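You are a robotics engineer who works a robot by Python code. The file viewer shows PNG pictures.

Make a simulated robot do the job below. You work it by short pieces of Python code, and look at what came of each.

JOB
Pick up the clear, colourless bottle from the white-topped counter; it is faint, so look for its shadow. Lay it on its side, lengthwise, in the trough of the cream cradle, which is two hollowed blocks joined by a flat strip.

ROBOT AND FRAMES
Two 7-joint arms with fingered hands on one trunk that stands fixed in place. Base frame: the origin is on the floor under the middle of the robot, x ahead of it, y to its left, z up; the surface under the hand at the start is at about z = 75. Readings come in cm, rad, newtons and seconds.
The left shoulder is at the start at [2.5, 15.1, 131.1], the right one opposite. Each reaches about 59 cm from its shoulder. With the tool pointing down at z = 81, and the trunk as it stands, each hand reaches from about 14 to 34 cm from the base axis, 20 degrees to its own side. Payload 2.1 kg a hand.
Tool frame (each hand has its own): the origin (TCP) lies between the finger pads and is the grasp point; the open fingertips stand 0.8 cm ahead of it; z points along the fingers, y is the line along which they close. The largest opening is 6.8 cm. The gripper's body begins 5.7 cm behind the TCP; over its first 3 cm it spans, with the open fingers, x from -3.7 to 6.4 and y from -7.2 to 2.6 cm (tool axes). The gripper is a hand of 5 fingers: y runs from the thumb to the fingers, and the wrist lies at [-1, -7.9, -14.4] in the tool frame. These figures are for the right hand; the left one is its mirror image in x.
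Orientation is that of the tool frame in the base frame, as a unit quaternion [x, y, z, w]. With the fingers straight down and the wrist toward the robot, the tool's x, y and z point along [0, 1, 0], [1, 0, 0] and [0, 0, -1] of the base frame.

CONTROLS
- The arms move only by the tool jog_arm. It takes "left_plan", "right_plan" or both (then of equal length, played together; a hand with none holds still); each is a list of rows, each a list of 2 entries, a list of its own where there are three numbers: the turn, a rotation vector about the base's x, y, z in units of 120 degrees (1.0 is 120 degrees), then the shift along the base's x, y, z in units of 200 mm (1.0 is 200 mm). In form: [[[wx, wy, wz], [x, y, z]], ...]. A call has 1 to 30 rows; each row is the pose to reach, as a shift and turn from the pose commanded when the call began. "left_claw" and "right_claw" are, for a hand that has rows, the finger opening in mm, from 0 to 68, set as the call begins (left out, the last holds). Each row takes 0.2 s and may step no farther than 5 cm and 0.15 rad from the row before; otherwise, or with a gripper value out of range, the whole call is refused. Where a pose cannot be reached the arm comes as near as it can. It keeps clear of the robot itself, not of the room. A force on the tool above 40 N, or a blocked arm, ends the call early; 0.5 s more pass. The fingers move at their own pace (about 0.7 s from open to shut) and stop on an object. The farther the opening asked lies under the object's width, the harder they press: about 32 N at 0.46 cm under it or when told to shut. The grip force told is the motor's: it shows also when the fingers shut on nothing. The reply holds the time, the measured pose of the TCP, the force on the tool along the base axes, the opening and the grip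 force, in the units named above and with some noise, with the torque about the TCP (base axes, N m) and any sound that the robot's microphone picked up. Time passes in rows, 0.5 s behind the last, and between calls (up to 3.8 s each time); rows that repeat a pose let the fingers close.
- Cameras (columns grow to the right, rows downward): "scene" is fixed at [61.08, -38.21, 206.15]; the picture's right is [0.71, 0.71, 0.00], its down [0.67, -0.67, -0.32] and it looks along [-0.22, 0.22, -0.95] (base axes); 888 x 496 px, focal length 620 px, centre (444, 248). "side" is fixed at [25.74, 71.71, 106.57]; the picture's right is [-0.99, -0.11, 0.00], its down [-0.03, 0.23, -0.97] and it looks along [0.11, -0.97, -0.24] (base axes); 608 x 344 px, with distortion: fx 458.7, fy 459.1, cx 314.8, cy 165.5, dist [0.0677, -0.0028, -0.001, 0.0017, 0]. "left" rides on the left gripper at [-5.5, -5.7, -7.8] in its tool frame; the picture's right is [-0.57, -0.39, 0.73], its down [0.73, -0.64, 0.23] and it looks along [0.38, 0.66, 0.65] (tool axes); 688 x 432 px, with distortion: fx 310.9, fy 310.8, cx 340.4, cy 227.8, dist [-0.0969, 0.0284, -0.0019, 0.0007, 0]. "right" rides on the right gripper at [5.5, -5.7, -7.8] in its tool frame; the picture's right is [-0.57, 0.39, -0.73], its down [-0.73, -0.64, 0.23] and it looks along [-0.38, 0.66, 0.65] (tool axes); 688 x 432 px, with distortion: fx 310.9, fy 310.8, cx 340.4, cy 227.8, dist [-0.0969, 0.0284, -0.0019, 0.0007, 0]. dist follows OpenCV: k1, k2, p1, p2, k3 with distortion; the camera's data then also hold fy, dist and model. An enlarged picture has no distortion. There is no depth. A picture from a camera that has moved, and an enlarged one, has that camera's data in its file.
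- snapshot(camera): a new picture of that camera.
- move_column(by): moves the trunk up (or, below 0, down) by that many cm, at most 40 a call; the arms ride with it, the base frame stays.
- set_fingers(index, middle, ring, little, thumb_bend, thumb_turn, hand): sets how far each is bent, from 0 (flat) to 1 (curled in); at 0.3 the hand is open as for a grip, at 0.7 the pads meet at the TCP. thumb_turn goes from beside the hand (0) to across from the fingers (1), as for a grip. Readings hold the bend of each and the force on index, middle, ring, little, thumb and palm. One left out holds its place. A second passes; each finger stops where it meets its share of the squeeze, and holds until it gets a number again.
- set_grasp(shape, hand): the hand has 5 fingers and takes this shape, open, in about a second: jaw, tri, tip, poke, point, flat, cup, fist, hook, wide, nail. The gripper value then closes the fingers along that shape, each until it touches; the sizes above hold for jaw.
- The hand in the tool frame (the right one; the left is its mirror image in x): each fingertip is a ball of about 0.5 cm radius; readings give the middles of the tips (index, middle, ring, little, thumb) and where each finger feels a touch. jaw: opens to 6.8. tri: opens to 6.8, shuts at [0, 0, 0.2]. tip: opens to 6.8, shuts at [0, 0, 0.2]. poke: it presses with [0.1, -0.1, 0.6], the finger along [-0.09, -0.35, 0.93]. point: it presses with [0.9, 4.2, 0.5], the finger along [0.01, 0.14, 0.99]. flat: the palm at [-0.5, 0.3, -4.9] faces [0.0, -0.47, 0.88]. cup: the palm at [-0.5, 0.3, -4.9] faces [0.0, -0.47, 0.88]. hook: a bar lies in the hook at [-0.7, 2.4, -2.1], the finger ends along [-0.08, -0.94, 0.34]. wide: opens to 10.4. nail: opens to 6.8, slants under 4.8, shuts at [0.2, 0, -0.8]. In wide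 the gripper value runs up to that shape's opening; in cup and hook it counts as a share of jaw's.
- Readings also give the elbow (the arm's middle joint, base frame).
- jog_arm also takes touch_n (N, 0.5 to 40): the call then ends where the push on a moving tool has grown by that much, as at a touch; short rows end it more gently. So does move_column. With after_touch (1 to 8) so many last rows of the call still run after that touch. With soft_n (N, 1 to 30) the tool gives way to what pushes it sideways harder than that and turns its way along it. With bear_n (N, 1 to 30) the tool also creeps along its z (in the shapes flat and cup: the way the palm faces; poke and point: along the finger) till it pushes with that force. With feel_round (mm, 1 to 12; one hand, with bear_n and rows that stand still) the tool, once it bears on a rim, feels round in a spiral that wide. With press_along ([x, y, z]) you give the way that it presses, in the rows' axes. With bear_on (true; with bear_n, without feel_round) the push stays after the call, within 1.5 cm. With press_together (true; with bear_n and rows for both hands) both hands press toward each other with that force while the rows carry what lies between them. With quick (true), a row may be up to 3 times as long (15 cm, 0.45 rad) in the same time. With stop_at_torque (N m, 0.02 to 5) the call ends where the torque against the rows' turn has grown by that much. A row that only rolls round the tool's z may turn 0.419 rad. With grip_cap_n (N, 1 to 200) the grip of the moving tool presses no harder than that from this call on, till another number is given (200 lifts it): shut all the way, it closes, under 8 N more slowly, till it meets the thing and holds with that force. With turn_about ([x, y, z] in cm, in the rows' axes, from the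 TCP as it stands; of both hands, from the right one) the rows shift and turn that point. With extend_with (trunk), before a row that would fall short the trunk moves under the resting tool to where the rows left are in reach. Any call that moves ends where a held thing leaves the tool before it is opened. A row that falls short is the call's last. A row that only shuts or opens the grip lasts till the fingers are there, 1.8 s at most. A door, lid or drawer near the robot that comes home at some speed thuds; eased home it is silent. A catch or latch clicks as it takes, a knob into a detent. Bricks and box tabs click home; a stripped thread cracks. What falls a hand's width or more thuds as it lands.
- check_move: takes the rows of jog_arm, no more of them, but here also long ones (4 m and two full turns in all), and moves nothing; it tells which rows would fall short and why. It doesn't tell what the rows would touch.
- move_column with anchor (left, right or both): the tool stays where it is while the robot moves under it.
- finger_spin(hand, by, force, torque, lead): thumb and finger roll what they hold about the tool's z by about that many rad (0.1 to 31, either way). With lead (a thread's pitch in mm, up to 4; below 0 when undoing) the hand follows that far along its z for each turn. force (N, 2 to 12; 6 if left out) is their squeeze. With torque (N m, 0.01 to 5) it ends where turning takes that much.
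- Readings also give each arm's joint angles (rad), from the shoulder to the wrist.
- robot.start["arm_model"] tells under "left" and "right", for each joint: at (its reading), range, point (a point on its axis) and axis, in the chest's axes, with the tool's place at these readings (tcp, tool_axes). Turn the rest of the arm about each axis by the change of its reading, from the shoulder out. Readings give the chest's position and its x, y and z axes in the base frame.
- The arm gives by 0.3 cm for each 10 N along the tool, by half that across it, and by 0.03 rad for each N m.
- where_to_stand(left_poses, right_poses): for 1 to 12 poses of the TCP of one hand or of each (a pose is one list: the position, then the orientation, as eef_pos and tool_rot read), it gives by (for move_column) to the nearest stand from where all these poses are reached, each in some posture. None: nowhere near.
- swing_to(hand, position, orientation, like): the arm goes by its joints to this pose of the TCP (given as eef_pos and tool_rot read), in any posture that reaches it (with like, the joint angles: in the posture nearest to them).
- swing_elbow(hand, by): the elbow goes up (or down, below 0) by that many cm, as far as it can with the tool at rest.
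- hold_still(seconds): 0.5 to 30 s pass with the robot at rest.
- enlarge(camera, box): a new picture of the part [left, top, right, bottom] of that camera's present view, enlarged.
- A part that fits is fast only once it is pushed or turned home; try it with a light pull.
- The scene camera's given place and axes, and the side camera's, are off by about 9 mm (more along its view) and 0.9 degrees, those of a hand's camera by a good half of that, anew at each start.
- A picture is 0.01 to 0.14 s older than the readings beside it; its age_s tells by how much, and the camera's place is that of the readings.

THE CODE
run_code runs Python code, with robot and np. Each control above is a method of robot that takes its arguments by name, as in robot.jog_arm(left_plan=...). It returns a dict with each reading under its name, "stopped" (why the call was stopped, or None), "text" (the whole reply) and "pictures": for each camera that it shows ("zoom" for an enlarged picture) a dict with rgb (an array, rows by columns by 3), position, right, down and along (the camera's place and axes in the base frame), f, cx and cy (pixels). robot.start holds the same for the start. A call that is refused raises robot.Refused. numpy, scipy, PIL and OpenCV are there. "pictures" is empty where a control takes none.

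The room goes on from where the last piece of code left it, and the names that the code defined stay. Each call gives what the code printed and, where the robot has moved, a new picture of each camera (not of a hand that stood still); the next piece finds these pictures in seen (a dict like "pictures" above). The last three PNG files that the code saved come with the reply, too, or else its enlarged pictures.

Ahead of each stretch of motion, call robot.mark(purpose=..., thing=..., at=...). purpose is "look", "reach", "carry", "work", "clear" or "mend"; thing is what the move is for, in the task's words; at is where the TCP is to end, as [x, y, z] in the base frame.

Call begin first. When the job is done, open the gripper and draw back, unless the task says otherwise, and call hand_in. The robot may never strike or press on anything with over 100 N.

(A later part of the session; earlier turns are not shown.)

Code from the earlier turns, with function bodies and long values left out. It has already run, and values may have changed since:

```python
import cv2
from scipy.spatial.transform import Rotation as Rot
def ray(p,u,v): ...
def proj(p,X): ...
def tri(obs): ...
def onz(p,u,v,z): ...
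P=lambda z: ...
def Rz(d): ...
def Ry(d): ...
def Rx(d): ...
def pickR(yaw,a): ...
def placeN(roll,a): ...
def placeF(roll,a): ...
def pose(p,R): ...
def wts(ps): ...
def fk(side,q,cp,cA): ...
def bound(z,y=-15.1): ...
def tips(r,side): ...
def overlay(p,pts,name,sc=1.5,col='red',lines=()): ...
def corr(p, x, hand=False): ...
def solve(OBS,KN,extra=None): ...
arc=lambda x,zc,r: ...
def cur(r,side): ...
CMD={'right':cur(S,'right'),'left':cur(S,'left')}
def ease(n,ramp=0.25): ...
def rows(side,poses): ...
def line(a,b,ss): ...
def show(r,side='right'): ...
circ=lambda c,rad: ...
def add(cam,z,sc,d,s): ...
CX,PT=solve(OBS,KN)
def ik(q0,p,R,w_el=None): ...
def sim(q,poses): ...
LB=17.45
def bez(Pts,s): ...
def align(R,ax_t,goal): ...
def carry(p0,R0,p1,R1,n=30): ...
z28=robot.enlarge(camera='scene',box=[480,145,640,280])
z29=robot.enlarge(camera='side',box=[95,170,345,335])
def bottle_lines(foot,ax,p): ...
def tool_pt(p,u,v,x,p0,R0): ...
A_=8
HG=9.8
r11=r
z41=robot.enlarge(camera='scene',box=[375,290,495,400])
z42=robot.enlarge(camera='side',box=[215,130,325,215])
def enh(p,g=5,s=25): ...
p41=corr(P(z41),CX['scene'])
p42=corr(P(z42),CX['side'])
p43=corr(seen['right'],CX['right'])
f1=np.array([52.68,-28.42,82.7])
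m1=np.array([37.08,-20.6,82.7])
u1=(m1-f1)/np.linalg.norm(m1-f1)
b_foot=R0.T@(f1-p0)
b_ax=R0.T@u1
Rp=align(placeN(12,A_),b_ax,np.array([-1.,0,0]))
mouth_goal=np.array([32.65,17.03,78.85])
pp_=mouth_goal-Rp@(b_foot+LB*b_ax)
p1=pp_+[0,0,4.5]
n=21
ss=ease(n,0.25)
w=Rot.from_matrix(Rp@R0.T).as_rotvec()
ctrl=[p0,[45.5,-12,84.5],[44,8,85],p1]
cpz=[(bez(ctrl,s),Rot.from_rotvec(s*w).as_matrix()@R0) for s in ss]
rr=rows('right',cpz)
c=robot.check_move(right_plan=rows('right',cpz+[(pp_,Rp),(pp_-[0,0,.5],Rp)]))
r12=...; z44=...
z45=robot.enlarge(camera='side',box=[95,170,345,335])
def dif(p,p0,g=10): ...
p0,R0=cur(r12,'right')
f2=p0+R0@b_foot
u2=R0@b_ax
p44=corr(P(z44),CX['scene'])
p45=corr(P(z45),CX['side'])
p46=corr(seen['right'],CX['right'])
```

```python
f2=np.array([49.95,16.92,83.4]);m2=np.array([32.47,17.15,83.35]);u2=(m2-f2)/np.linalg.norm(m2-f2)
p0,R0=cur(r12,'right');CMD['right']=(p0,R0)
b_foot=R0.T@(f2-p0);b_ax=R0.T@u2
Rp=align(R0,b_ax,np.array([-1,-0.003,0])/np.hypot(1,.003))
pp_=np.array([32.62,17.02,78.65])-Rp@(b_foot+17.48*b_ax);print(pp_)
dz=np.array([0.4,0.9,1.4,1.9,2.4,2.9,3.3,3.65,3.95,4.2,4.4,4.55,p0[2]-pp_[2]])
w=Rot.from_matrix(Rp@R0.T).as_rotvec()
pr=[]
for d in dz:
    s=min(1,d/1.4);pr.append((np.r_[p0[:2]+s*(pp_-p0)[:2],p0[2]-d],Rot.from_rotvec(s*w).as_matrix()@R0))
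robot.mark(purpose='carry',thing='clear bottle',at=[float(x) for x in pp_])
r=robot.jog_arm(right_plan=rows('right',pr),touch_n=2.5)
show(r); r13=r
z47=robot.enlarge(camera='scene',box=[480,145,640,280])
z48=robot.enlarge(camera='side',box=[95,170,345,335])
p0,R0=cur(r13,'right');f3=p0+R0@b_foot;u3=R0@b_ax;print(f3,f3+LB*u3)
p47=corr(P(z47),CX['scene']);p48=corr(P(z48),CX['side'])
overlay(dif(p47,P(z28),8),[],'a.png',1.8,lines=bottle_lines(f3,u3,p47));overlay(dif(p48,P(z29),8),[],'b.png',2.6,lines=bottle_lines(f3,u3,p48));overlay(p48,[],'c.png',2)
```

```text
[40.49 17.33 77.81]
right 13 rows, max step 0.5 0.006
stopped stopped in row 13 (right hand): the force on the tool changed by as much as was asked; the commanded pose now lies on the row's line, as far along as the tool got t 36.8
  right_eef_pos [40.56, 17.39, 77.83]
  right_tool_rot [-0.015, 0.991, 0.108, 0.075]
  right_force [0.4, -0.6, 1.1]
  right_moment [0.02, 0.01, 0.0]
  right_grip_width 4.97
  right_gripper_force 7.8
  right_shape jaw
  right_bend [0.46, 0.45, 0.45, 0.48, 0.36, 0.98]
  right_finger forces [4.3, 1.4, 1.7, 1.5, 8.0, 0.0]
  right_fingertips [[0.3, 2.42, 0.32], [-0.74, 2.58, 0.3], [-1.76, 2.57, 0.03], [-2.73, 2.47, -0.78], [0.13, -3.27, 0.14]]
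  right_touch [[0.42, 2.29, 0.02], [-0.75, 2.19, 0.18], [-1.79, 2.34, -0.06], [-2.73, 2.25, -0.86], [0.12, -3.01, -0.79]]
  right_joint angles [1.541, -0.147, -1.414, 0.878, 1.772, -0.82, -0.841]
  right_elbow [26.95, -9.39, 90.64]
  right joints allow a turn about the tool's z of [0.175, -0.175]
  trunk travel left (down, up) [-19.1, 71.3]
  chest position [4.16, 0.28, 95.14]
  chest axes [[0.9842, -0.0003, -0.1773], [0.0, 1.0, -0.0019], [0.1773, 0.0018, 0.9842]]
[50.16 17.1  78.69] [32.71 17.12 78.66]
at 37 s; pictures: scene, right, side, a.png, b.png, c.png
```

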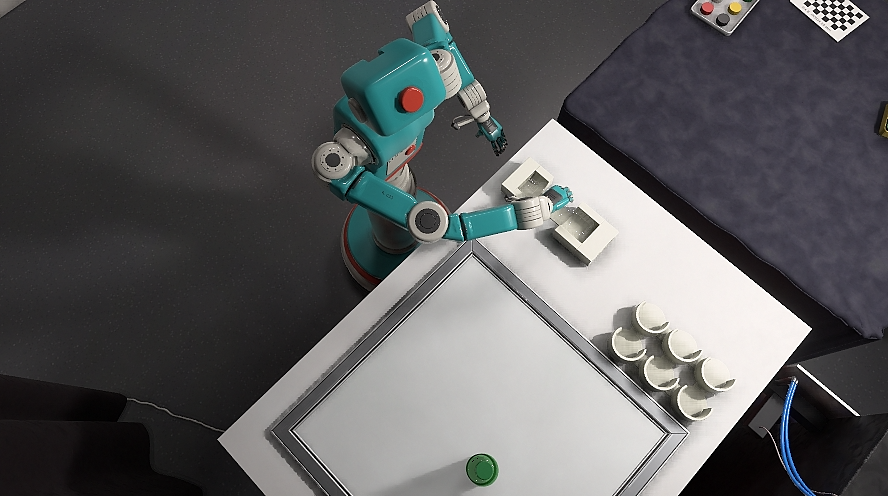

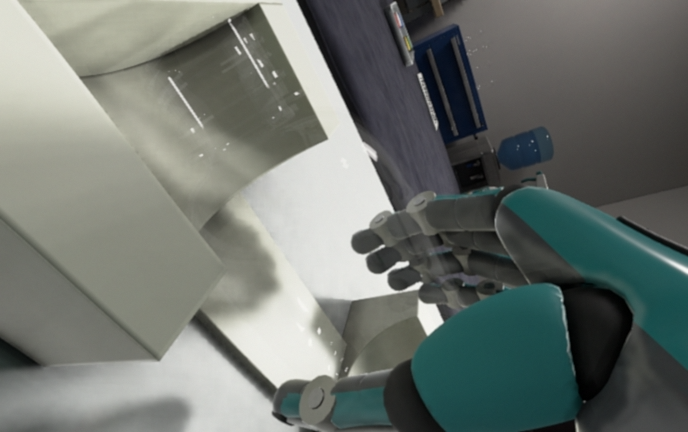

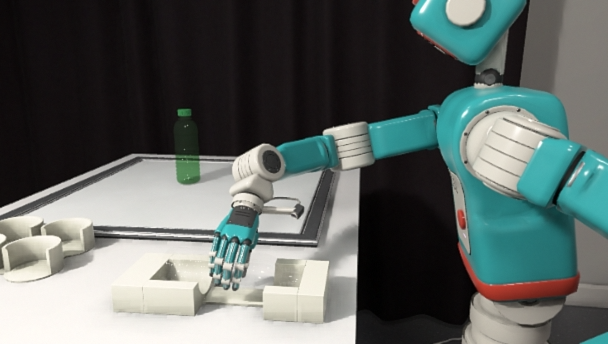

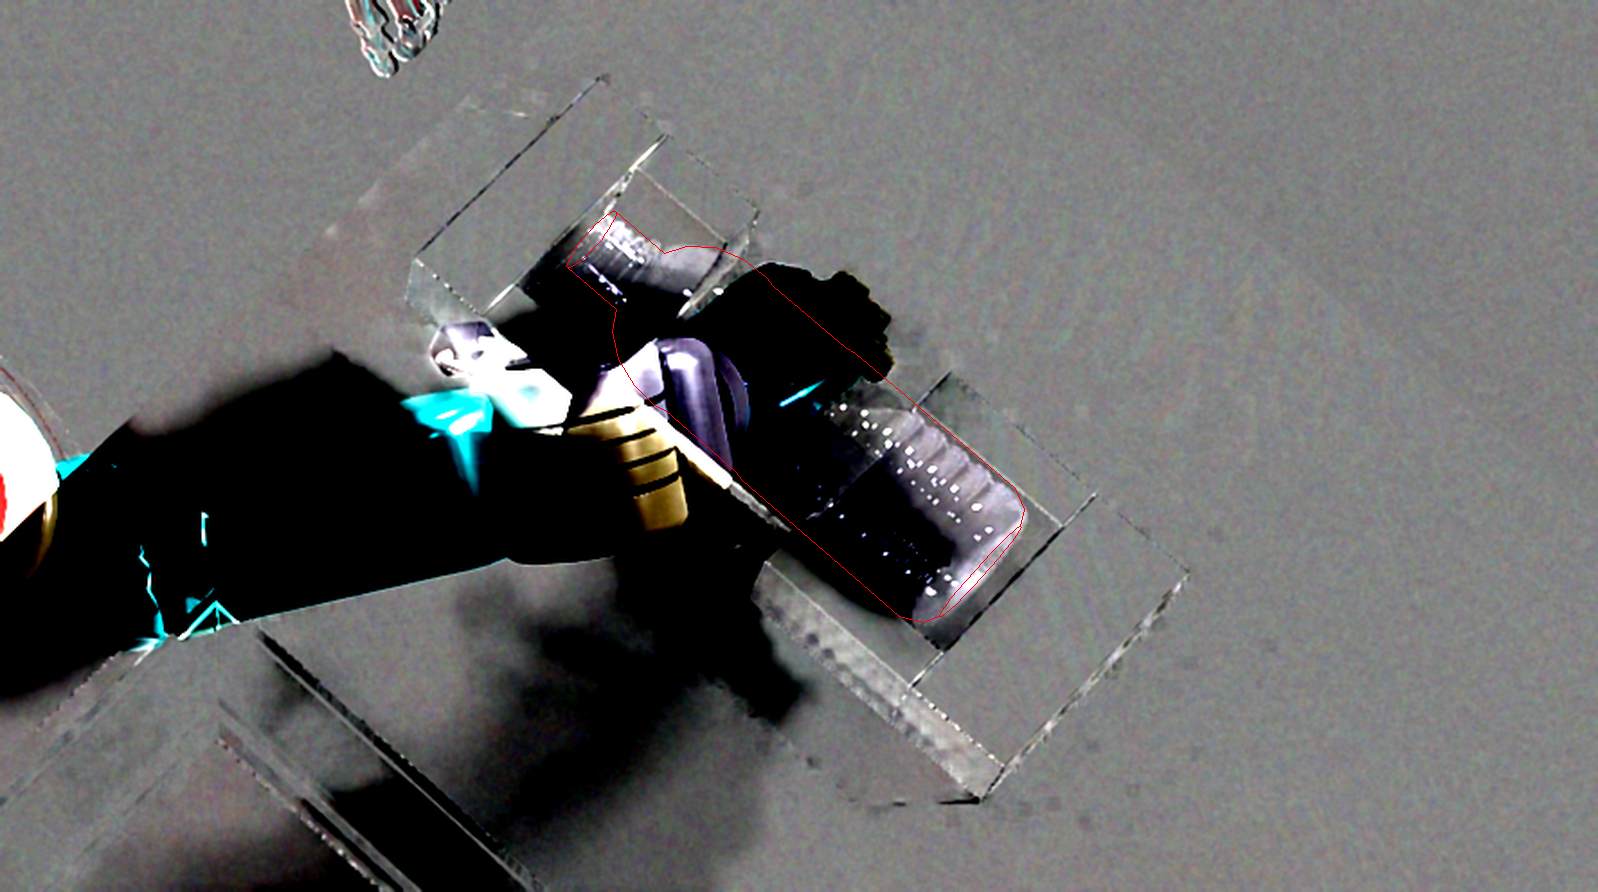

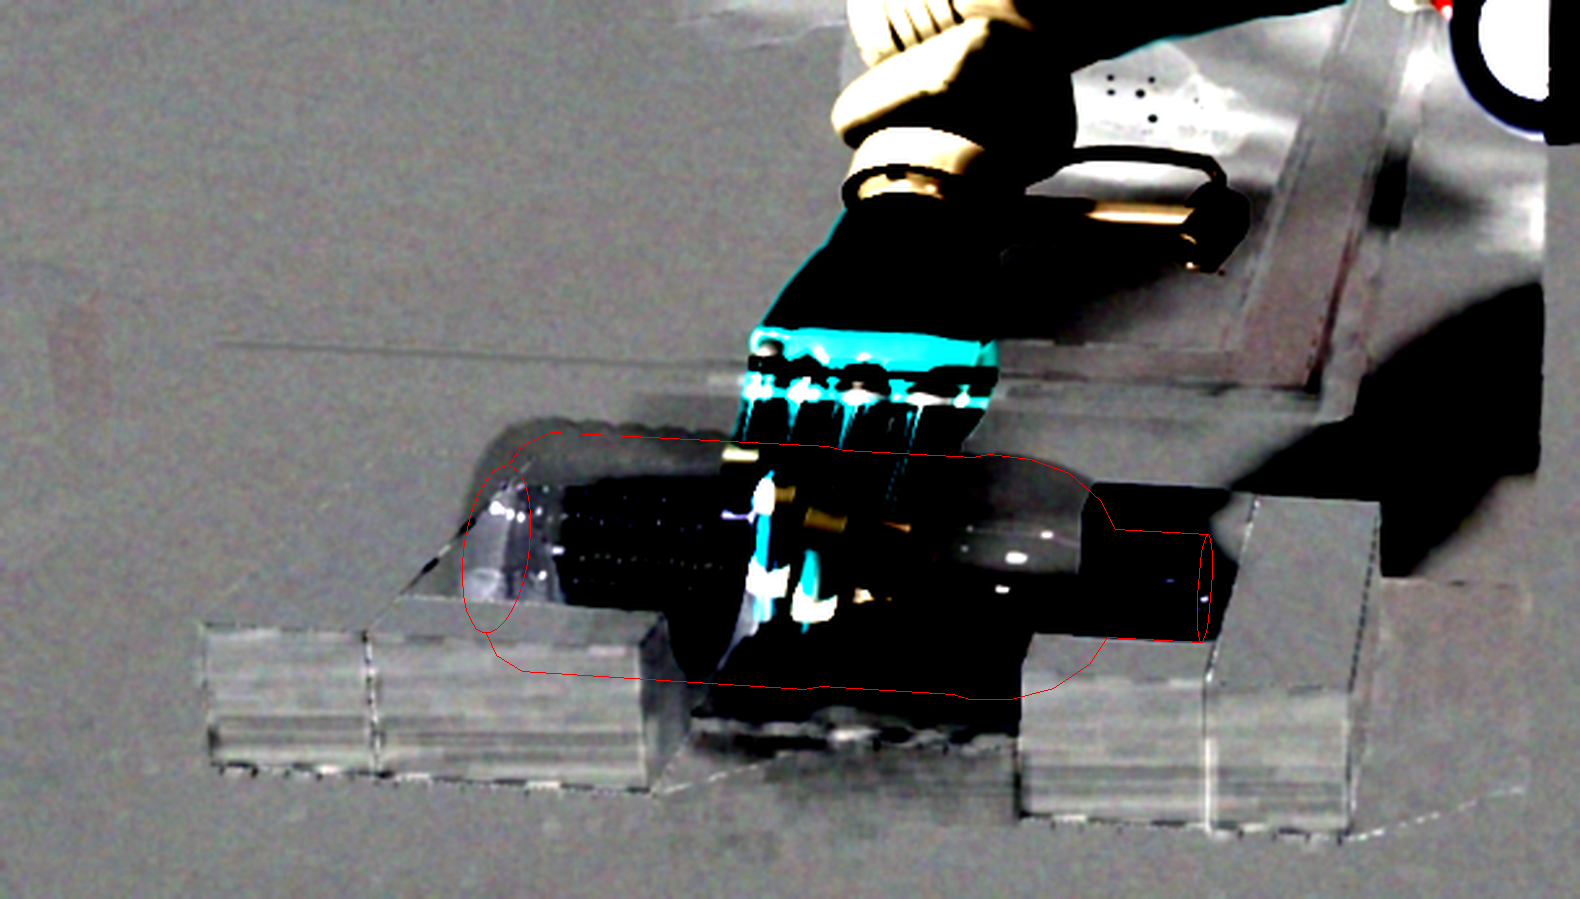

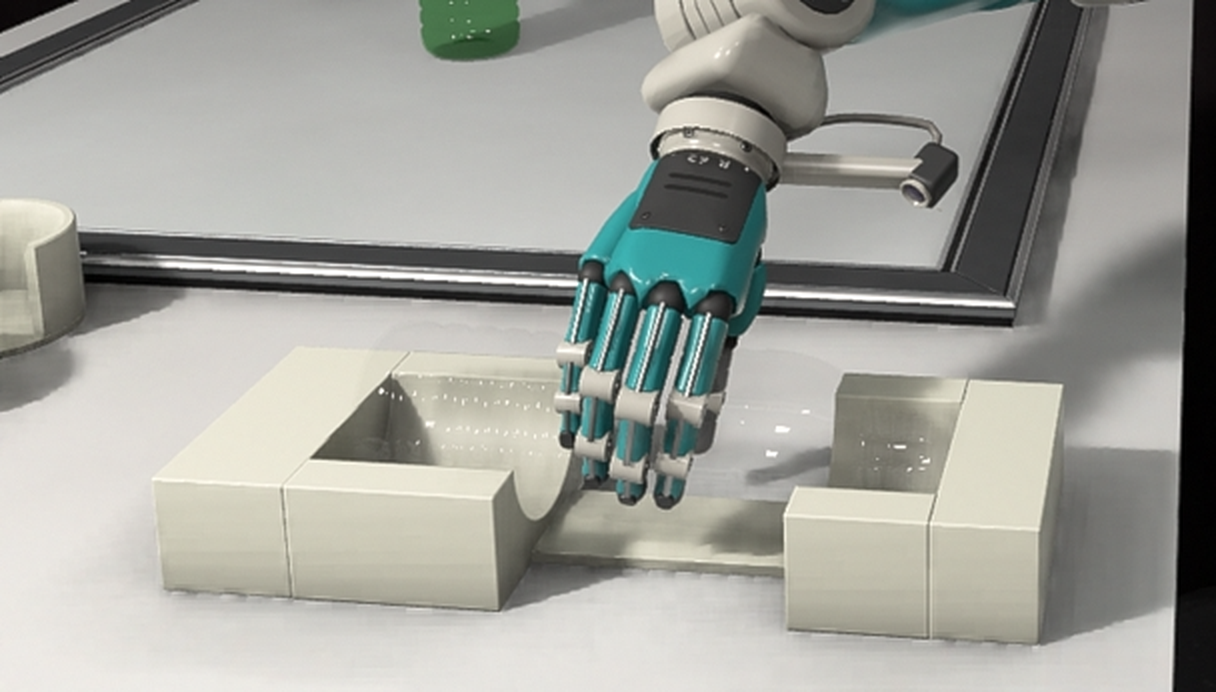

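```python
p0,R0=cur(r13,'right');CMD['right']=(p0,R0)
pend=np.array([39.,6.,93.])
up=p0-0.2*R0[:,1]
ctrl=[up,up-7*R0[:,2],up-13*R0[:,2],pend]
pr=[(up,R0)]+[(bez(ctrl,s),R0) for s in ease(13,0.35)]
rr=rows('right',pr)
c=robot.check_move(right_plan=rr);print(c['text'])
for p,_ in pr[:7]: print(R0.T@(p-p0))
robot.mark(purpose='clear',thing='clear bottle',at=[float(x) for x in pend])
r=robot.jog_arm(right_plan=[[[0,0,0],[0,0,0]]],right_claw=68)
print(r['stopped'],r['right_grip_width'],r['right_finger forces'],r['right_fingertips'])
if r['right_grip_width']>6.4 and max(r['right_finger forces'])<0.5 and c['text'].startswith('every row'):
    r=robot.jog_arm(right_plan=rr);CMD['right']=pr[-1]
    print(r['text']);r14=r
    z49=robot.enlarge(camera='scene',box=[480,145,640,280])
    z50=robot.enlarge(camera='side',box=[95,170,345,335])
```

```text
right 14 rows, max step 2.31 0
every row is in reach
right fingertips at the last pose, as now bent (base frame): [[38.6, 8.4, 93.3], [39.6, 8.5, 93.5], [40.7, 8.4, 93.9], [41.5, 8.2, 94.8], [39.1, 2.7, 92.2]]
[-0.  -0.2 -0. ]
[-0.   -0.2  -0.27]
[-0.   -0.2  -1.08]
[-0.   -0.21 -2.4 ]
[-0.01 -0.27 -4.21]
[-0.02 -0.46 -6.46]
[-0.05 -0.86 -8.62]
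None 6.4 [0.1, 0.0, 0.0, 0.0, 0.1, 0.0] [[0.38, 3.81, 0.21], [-0.73, 3.92, 0.35], [-1.81, 3.96, -0.02], [-2.81, 3.74, -1.21], [0.02, -3.92, 0.14]]
at 38 s; pictures: scene, right, side
```

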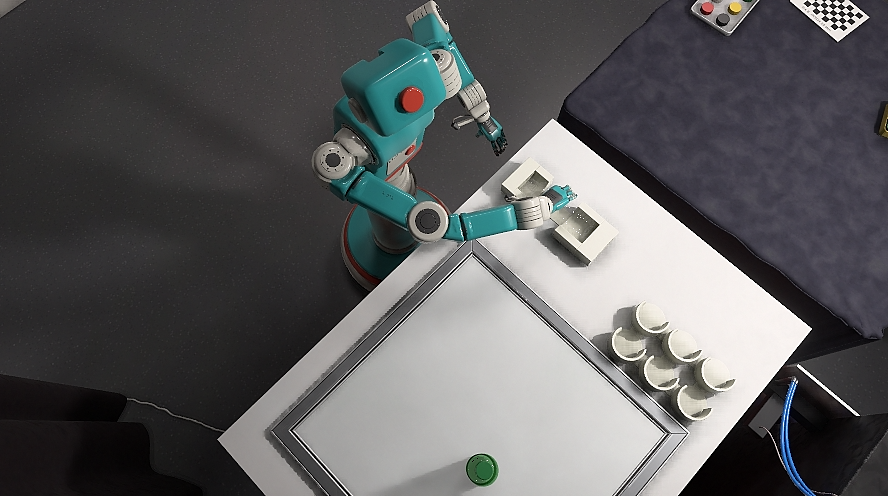

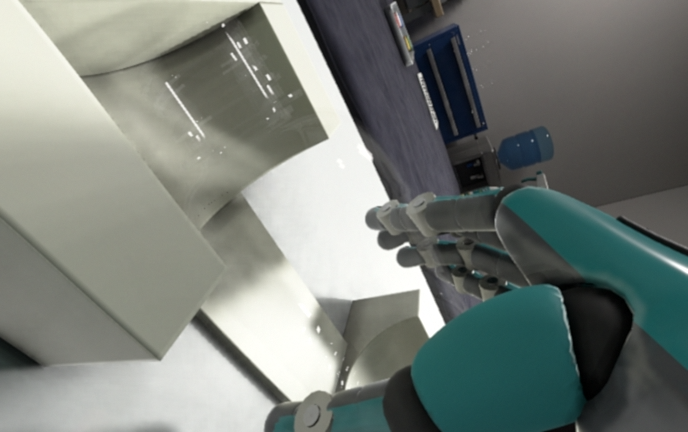

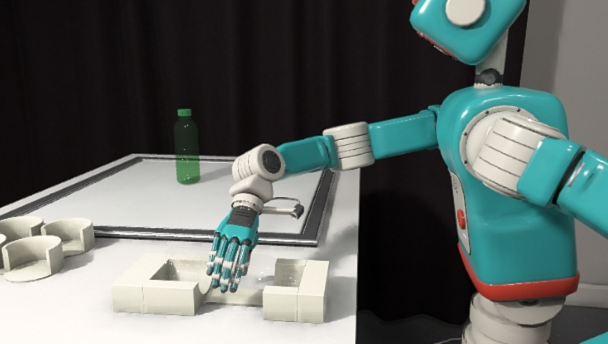

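```python
robot.mark(purpose='clear',thing='clear bottle',at=[float(x) for x in pend])
r=robot.jog_arm(right_plan=rr);CMD['right']=pr[-1]
print(r['text']);r14=r
z49=robot.enlarge(camera='scene',box=[480,145,640,280])
z50=robot.enlarge(camera='side',box=[95,170,345,335])
p49=corr(P(z49),CX['scene']);p50=corr(P(z50),CX['side'])
f4=np.array([50.1,17.03,78.9]);u4=np.array([-1,0,-0.015]);u4=u4/np.linalg.norm(u4)
overlay(dif(p49,P(z28),8),[],'a.png',1.8,lines=bottle_lines(f4,u4,p49));overlay(dif(p50,P(z29),8),[],'b.png',2.6,lines=bottle_lines(f4,u4,p50));overlay(p50,[],'c.png',2)
```

```text
t: 41.6
left_eef_pos: [12.98, 26.21, 57.83]
left_tool_rot: [0.707, 0.707, 0.0, -0.001]
left_force: [-0.1, -0.5, -0.4]
left_moment: [-0.03, 0.01, 0.0]
left_grip_width: 6.78
left_gripper_force: 0.1
left_shape: jaw
left_bend: [0.3, 0.3, 0.3, 0.3, 0.3, 0.97]
left_finger forces: [0.1, 0.0, 0.1, 0.0, 0.0, 0.0]
left_fingertips: [[-0.49, 3.78, 0.23], [0.76, 3.94, 0.26], [1.82, 3.94, -0.05], [2.81, 3.7, -1.31], [0.07, -3.94, 0.12]]
left_joint angles: [-1.028, 0.569, 0.251, 2.082, 0.335, -0.291, 0.286]
left_elbow: [-10.08, 27.62, 86.16]
right_eef_pos: [39.05, 5.91, 93.07]
right_tool_rot: [-0.015, 0.991, 0.108, 0.074]
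right_force: [-0.3, 0.4, -0.2]
right_moment: [0.0, 0.02, -0.01]
right_grip_width: 6.42
right_gripper_force: 0.1
right_shape: jaw
right_bend: [0.3, 0.3, 0.3, 0.29, 0.34, 0.97]
right_finger forces: [0.0, 0.1, 0.0, 0.1, 0.0, 0.0]
right_fingertips: [[0.38, 3.81, 0.21], [-0.73, 3.92, 0.35], [-1.81, 3.96, -0.02], [-2.81, 3.74, -1.21], [0.02, -3.92, 0.14]]
right_joint angles: [1.874, 0.36, -1.281, 1.405, 1.965, -1.107, -0.6]
right_elbow: [27.18, -20.51, 98.66]
right joints allow a turn about the tool's z of: [3.142, -0.873]
trunk travel left (down, up): [-19.1, 71.3]
chest position: [4.17, 0.06, 95.28]
chest axes: [[0.9843, -0.0002, -0.1764], [0.0, 1.0, -0.001], [0.1764, 0.001, 0.9843]]
at 42 s; pictures: scene, right, side, a.png, b.png, c.png
```

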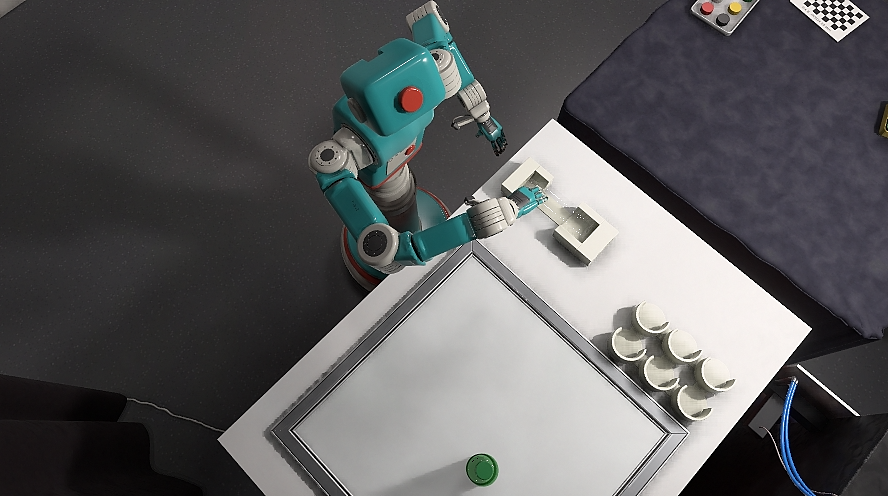

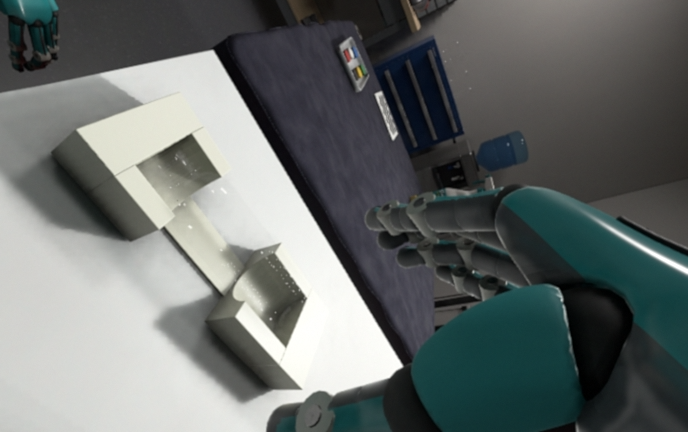

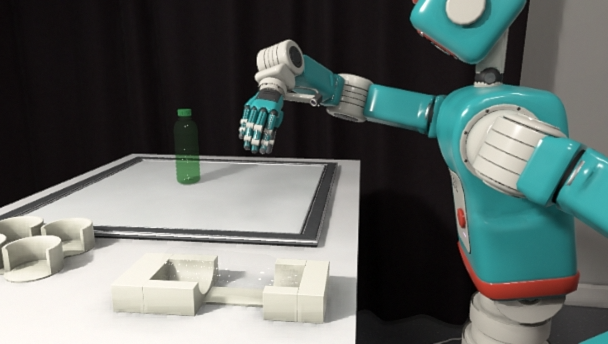

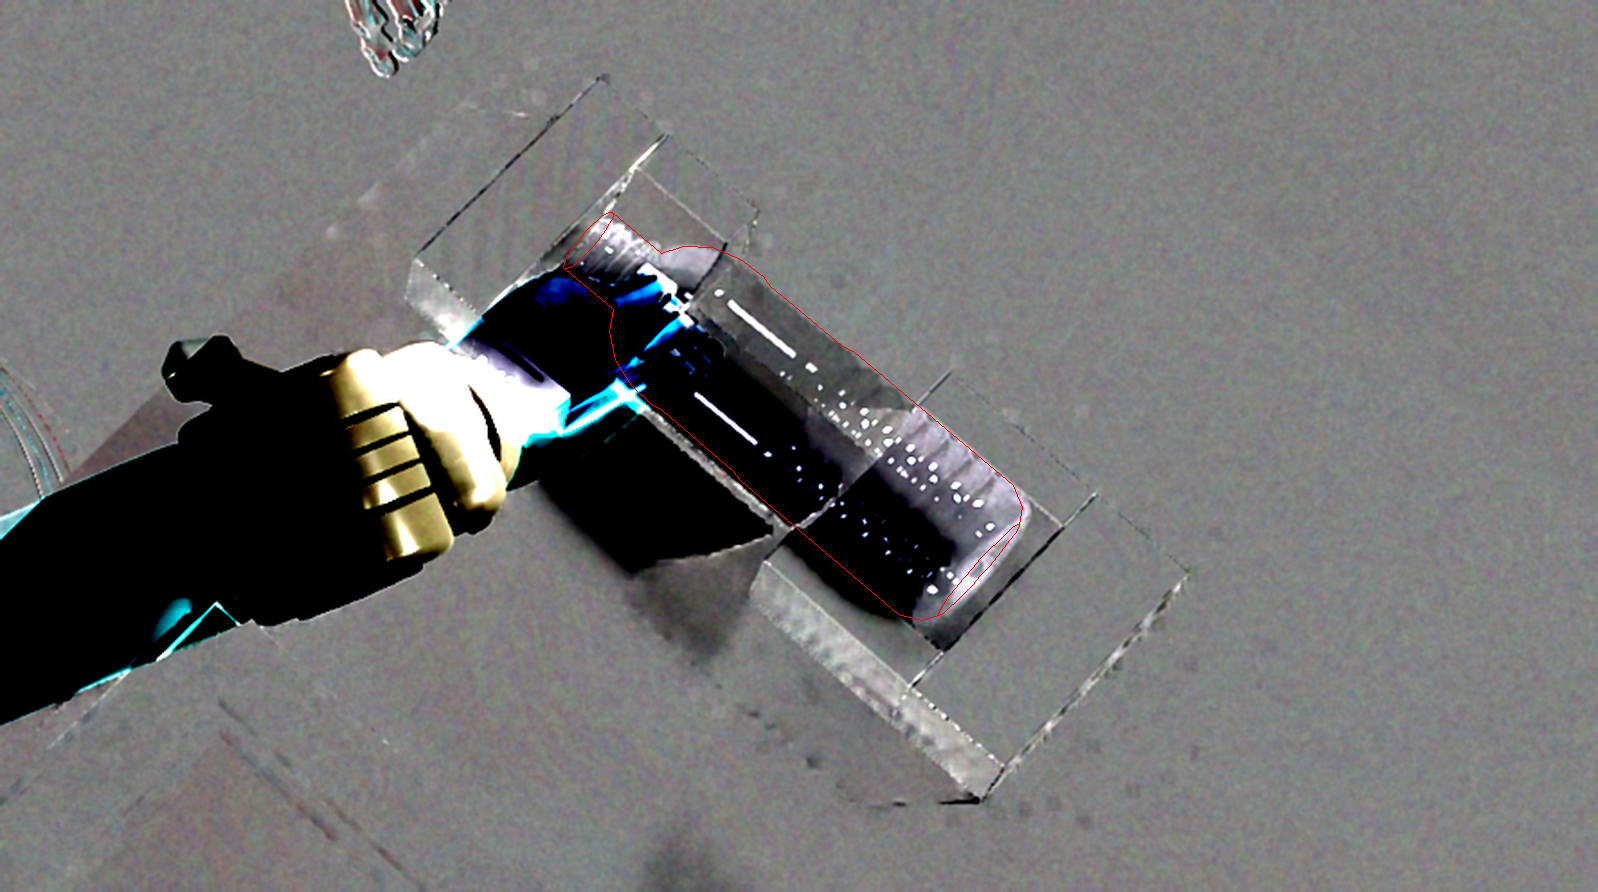

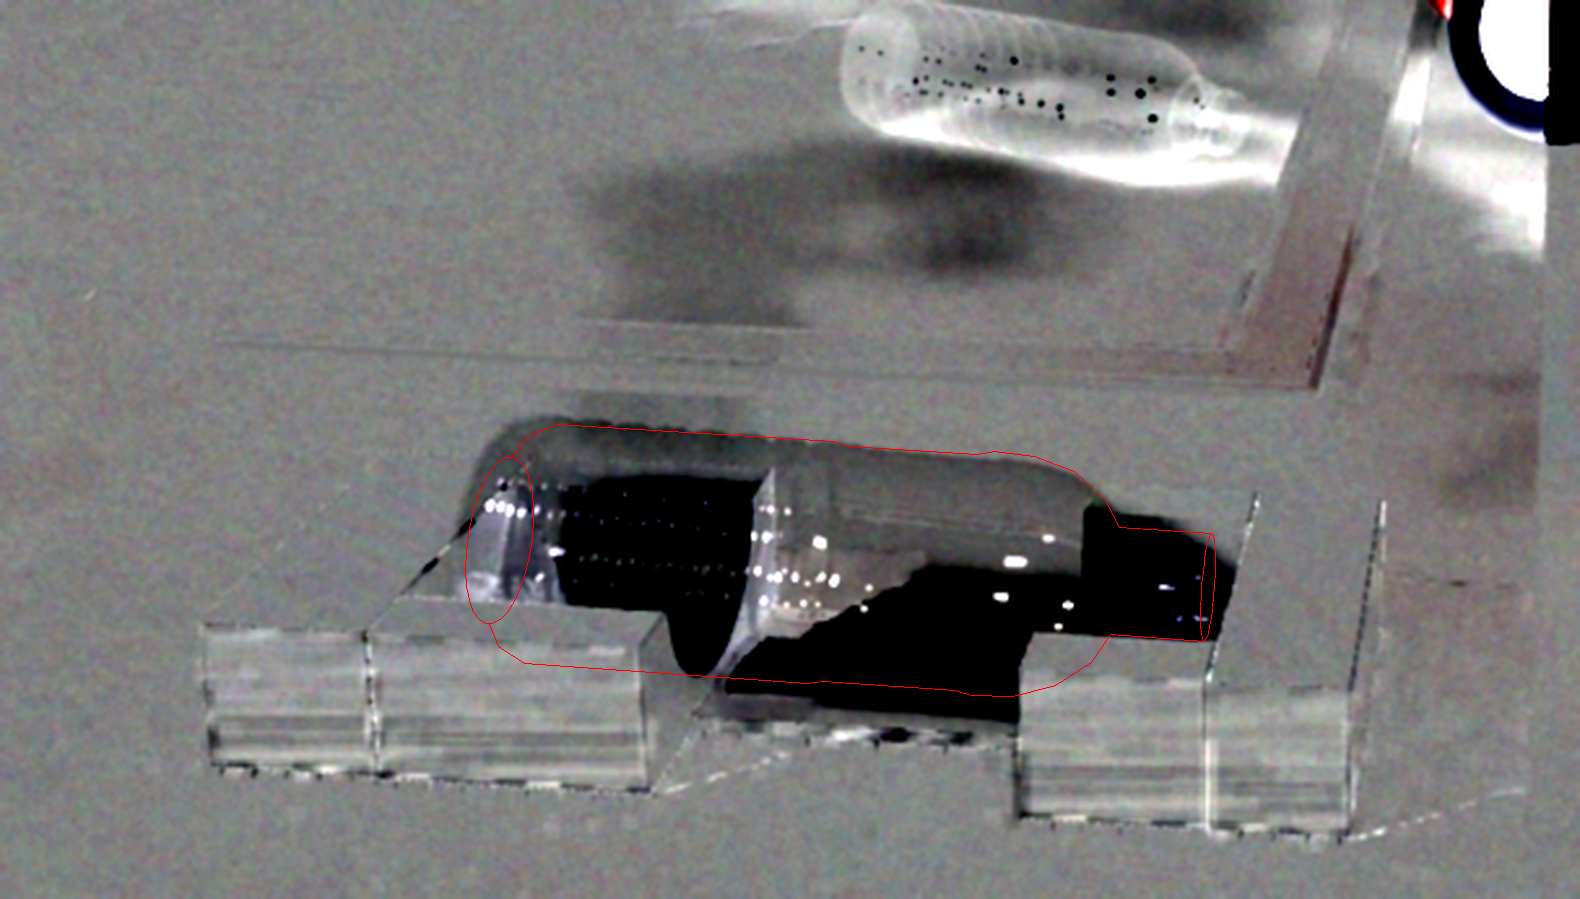

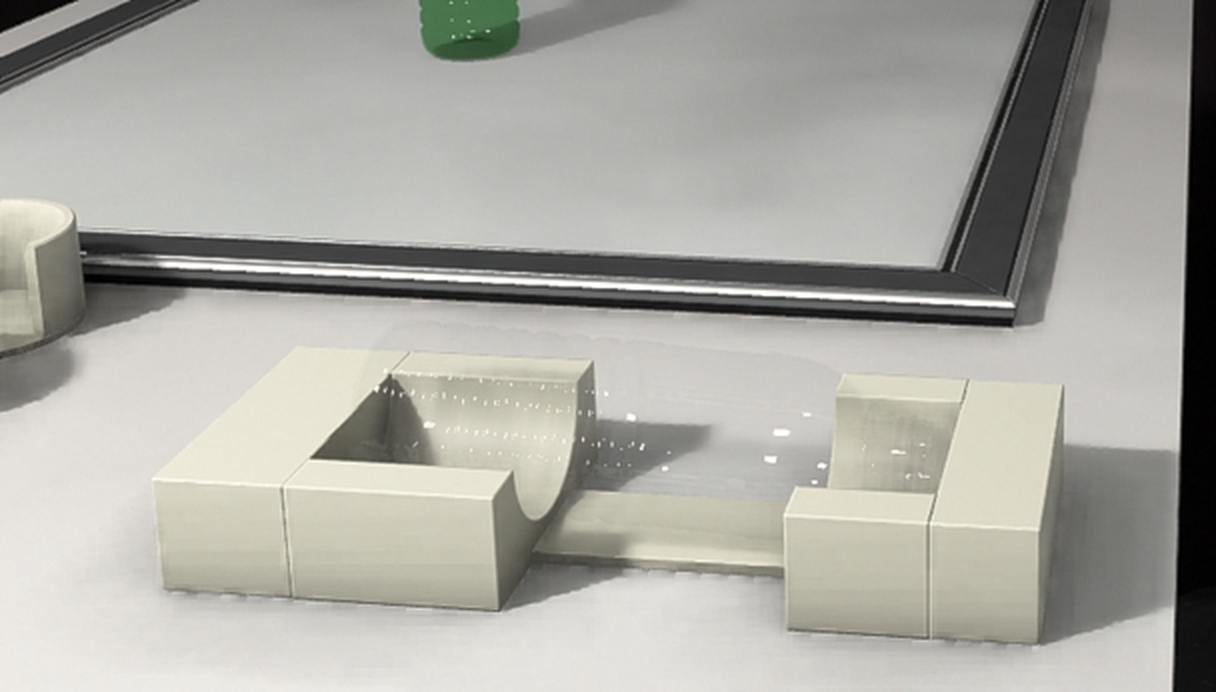

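Request:
hand_in()

```text
Handed in.
```

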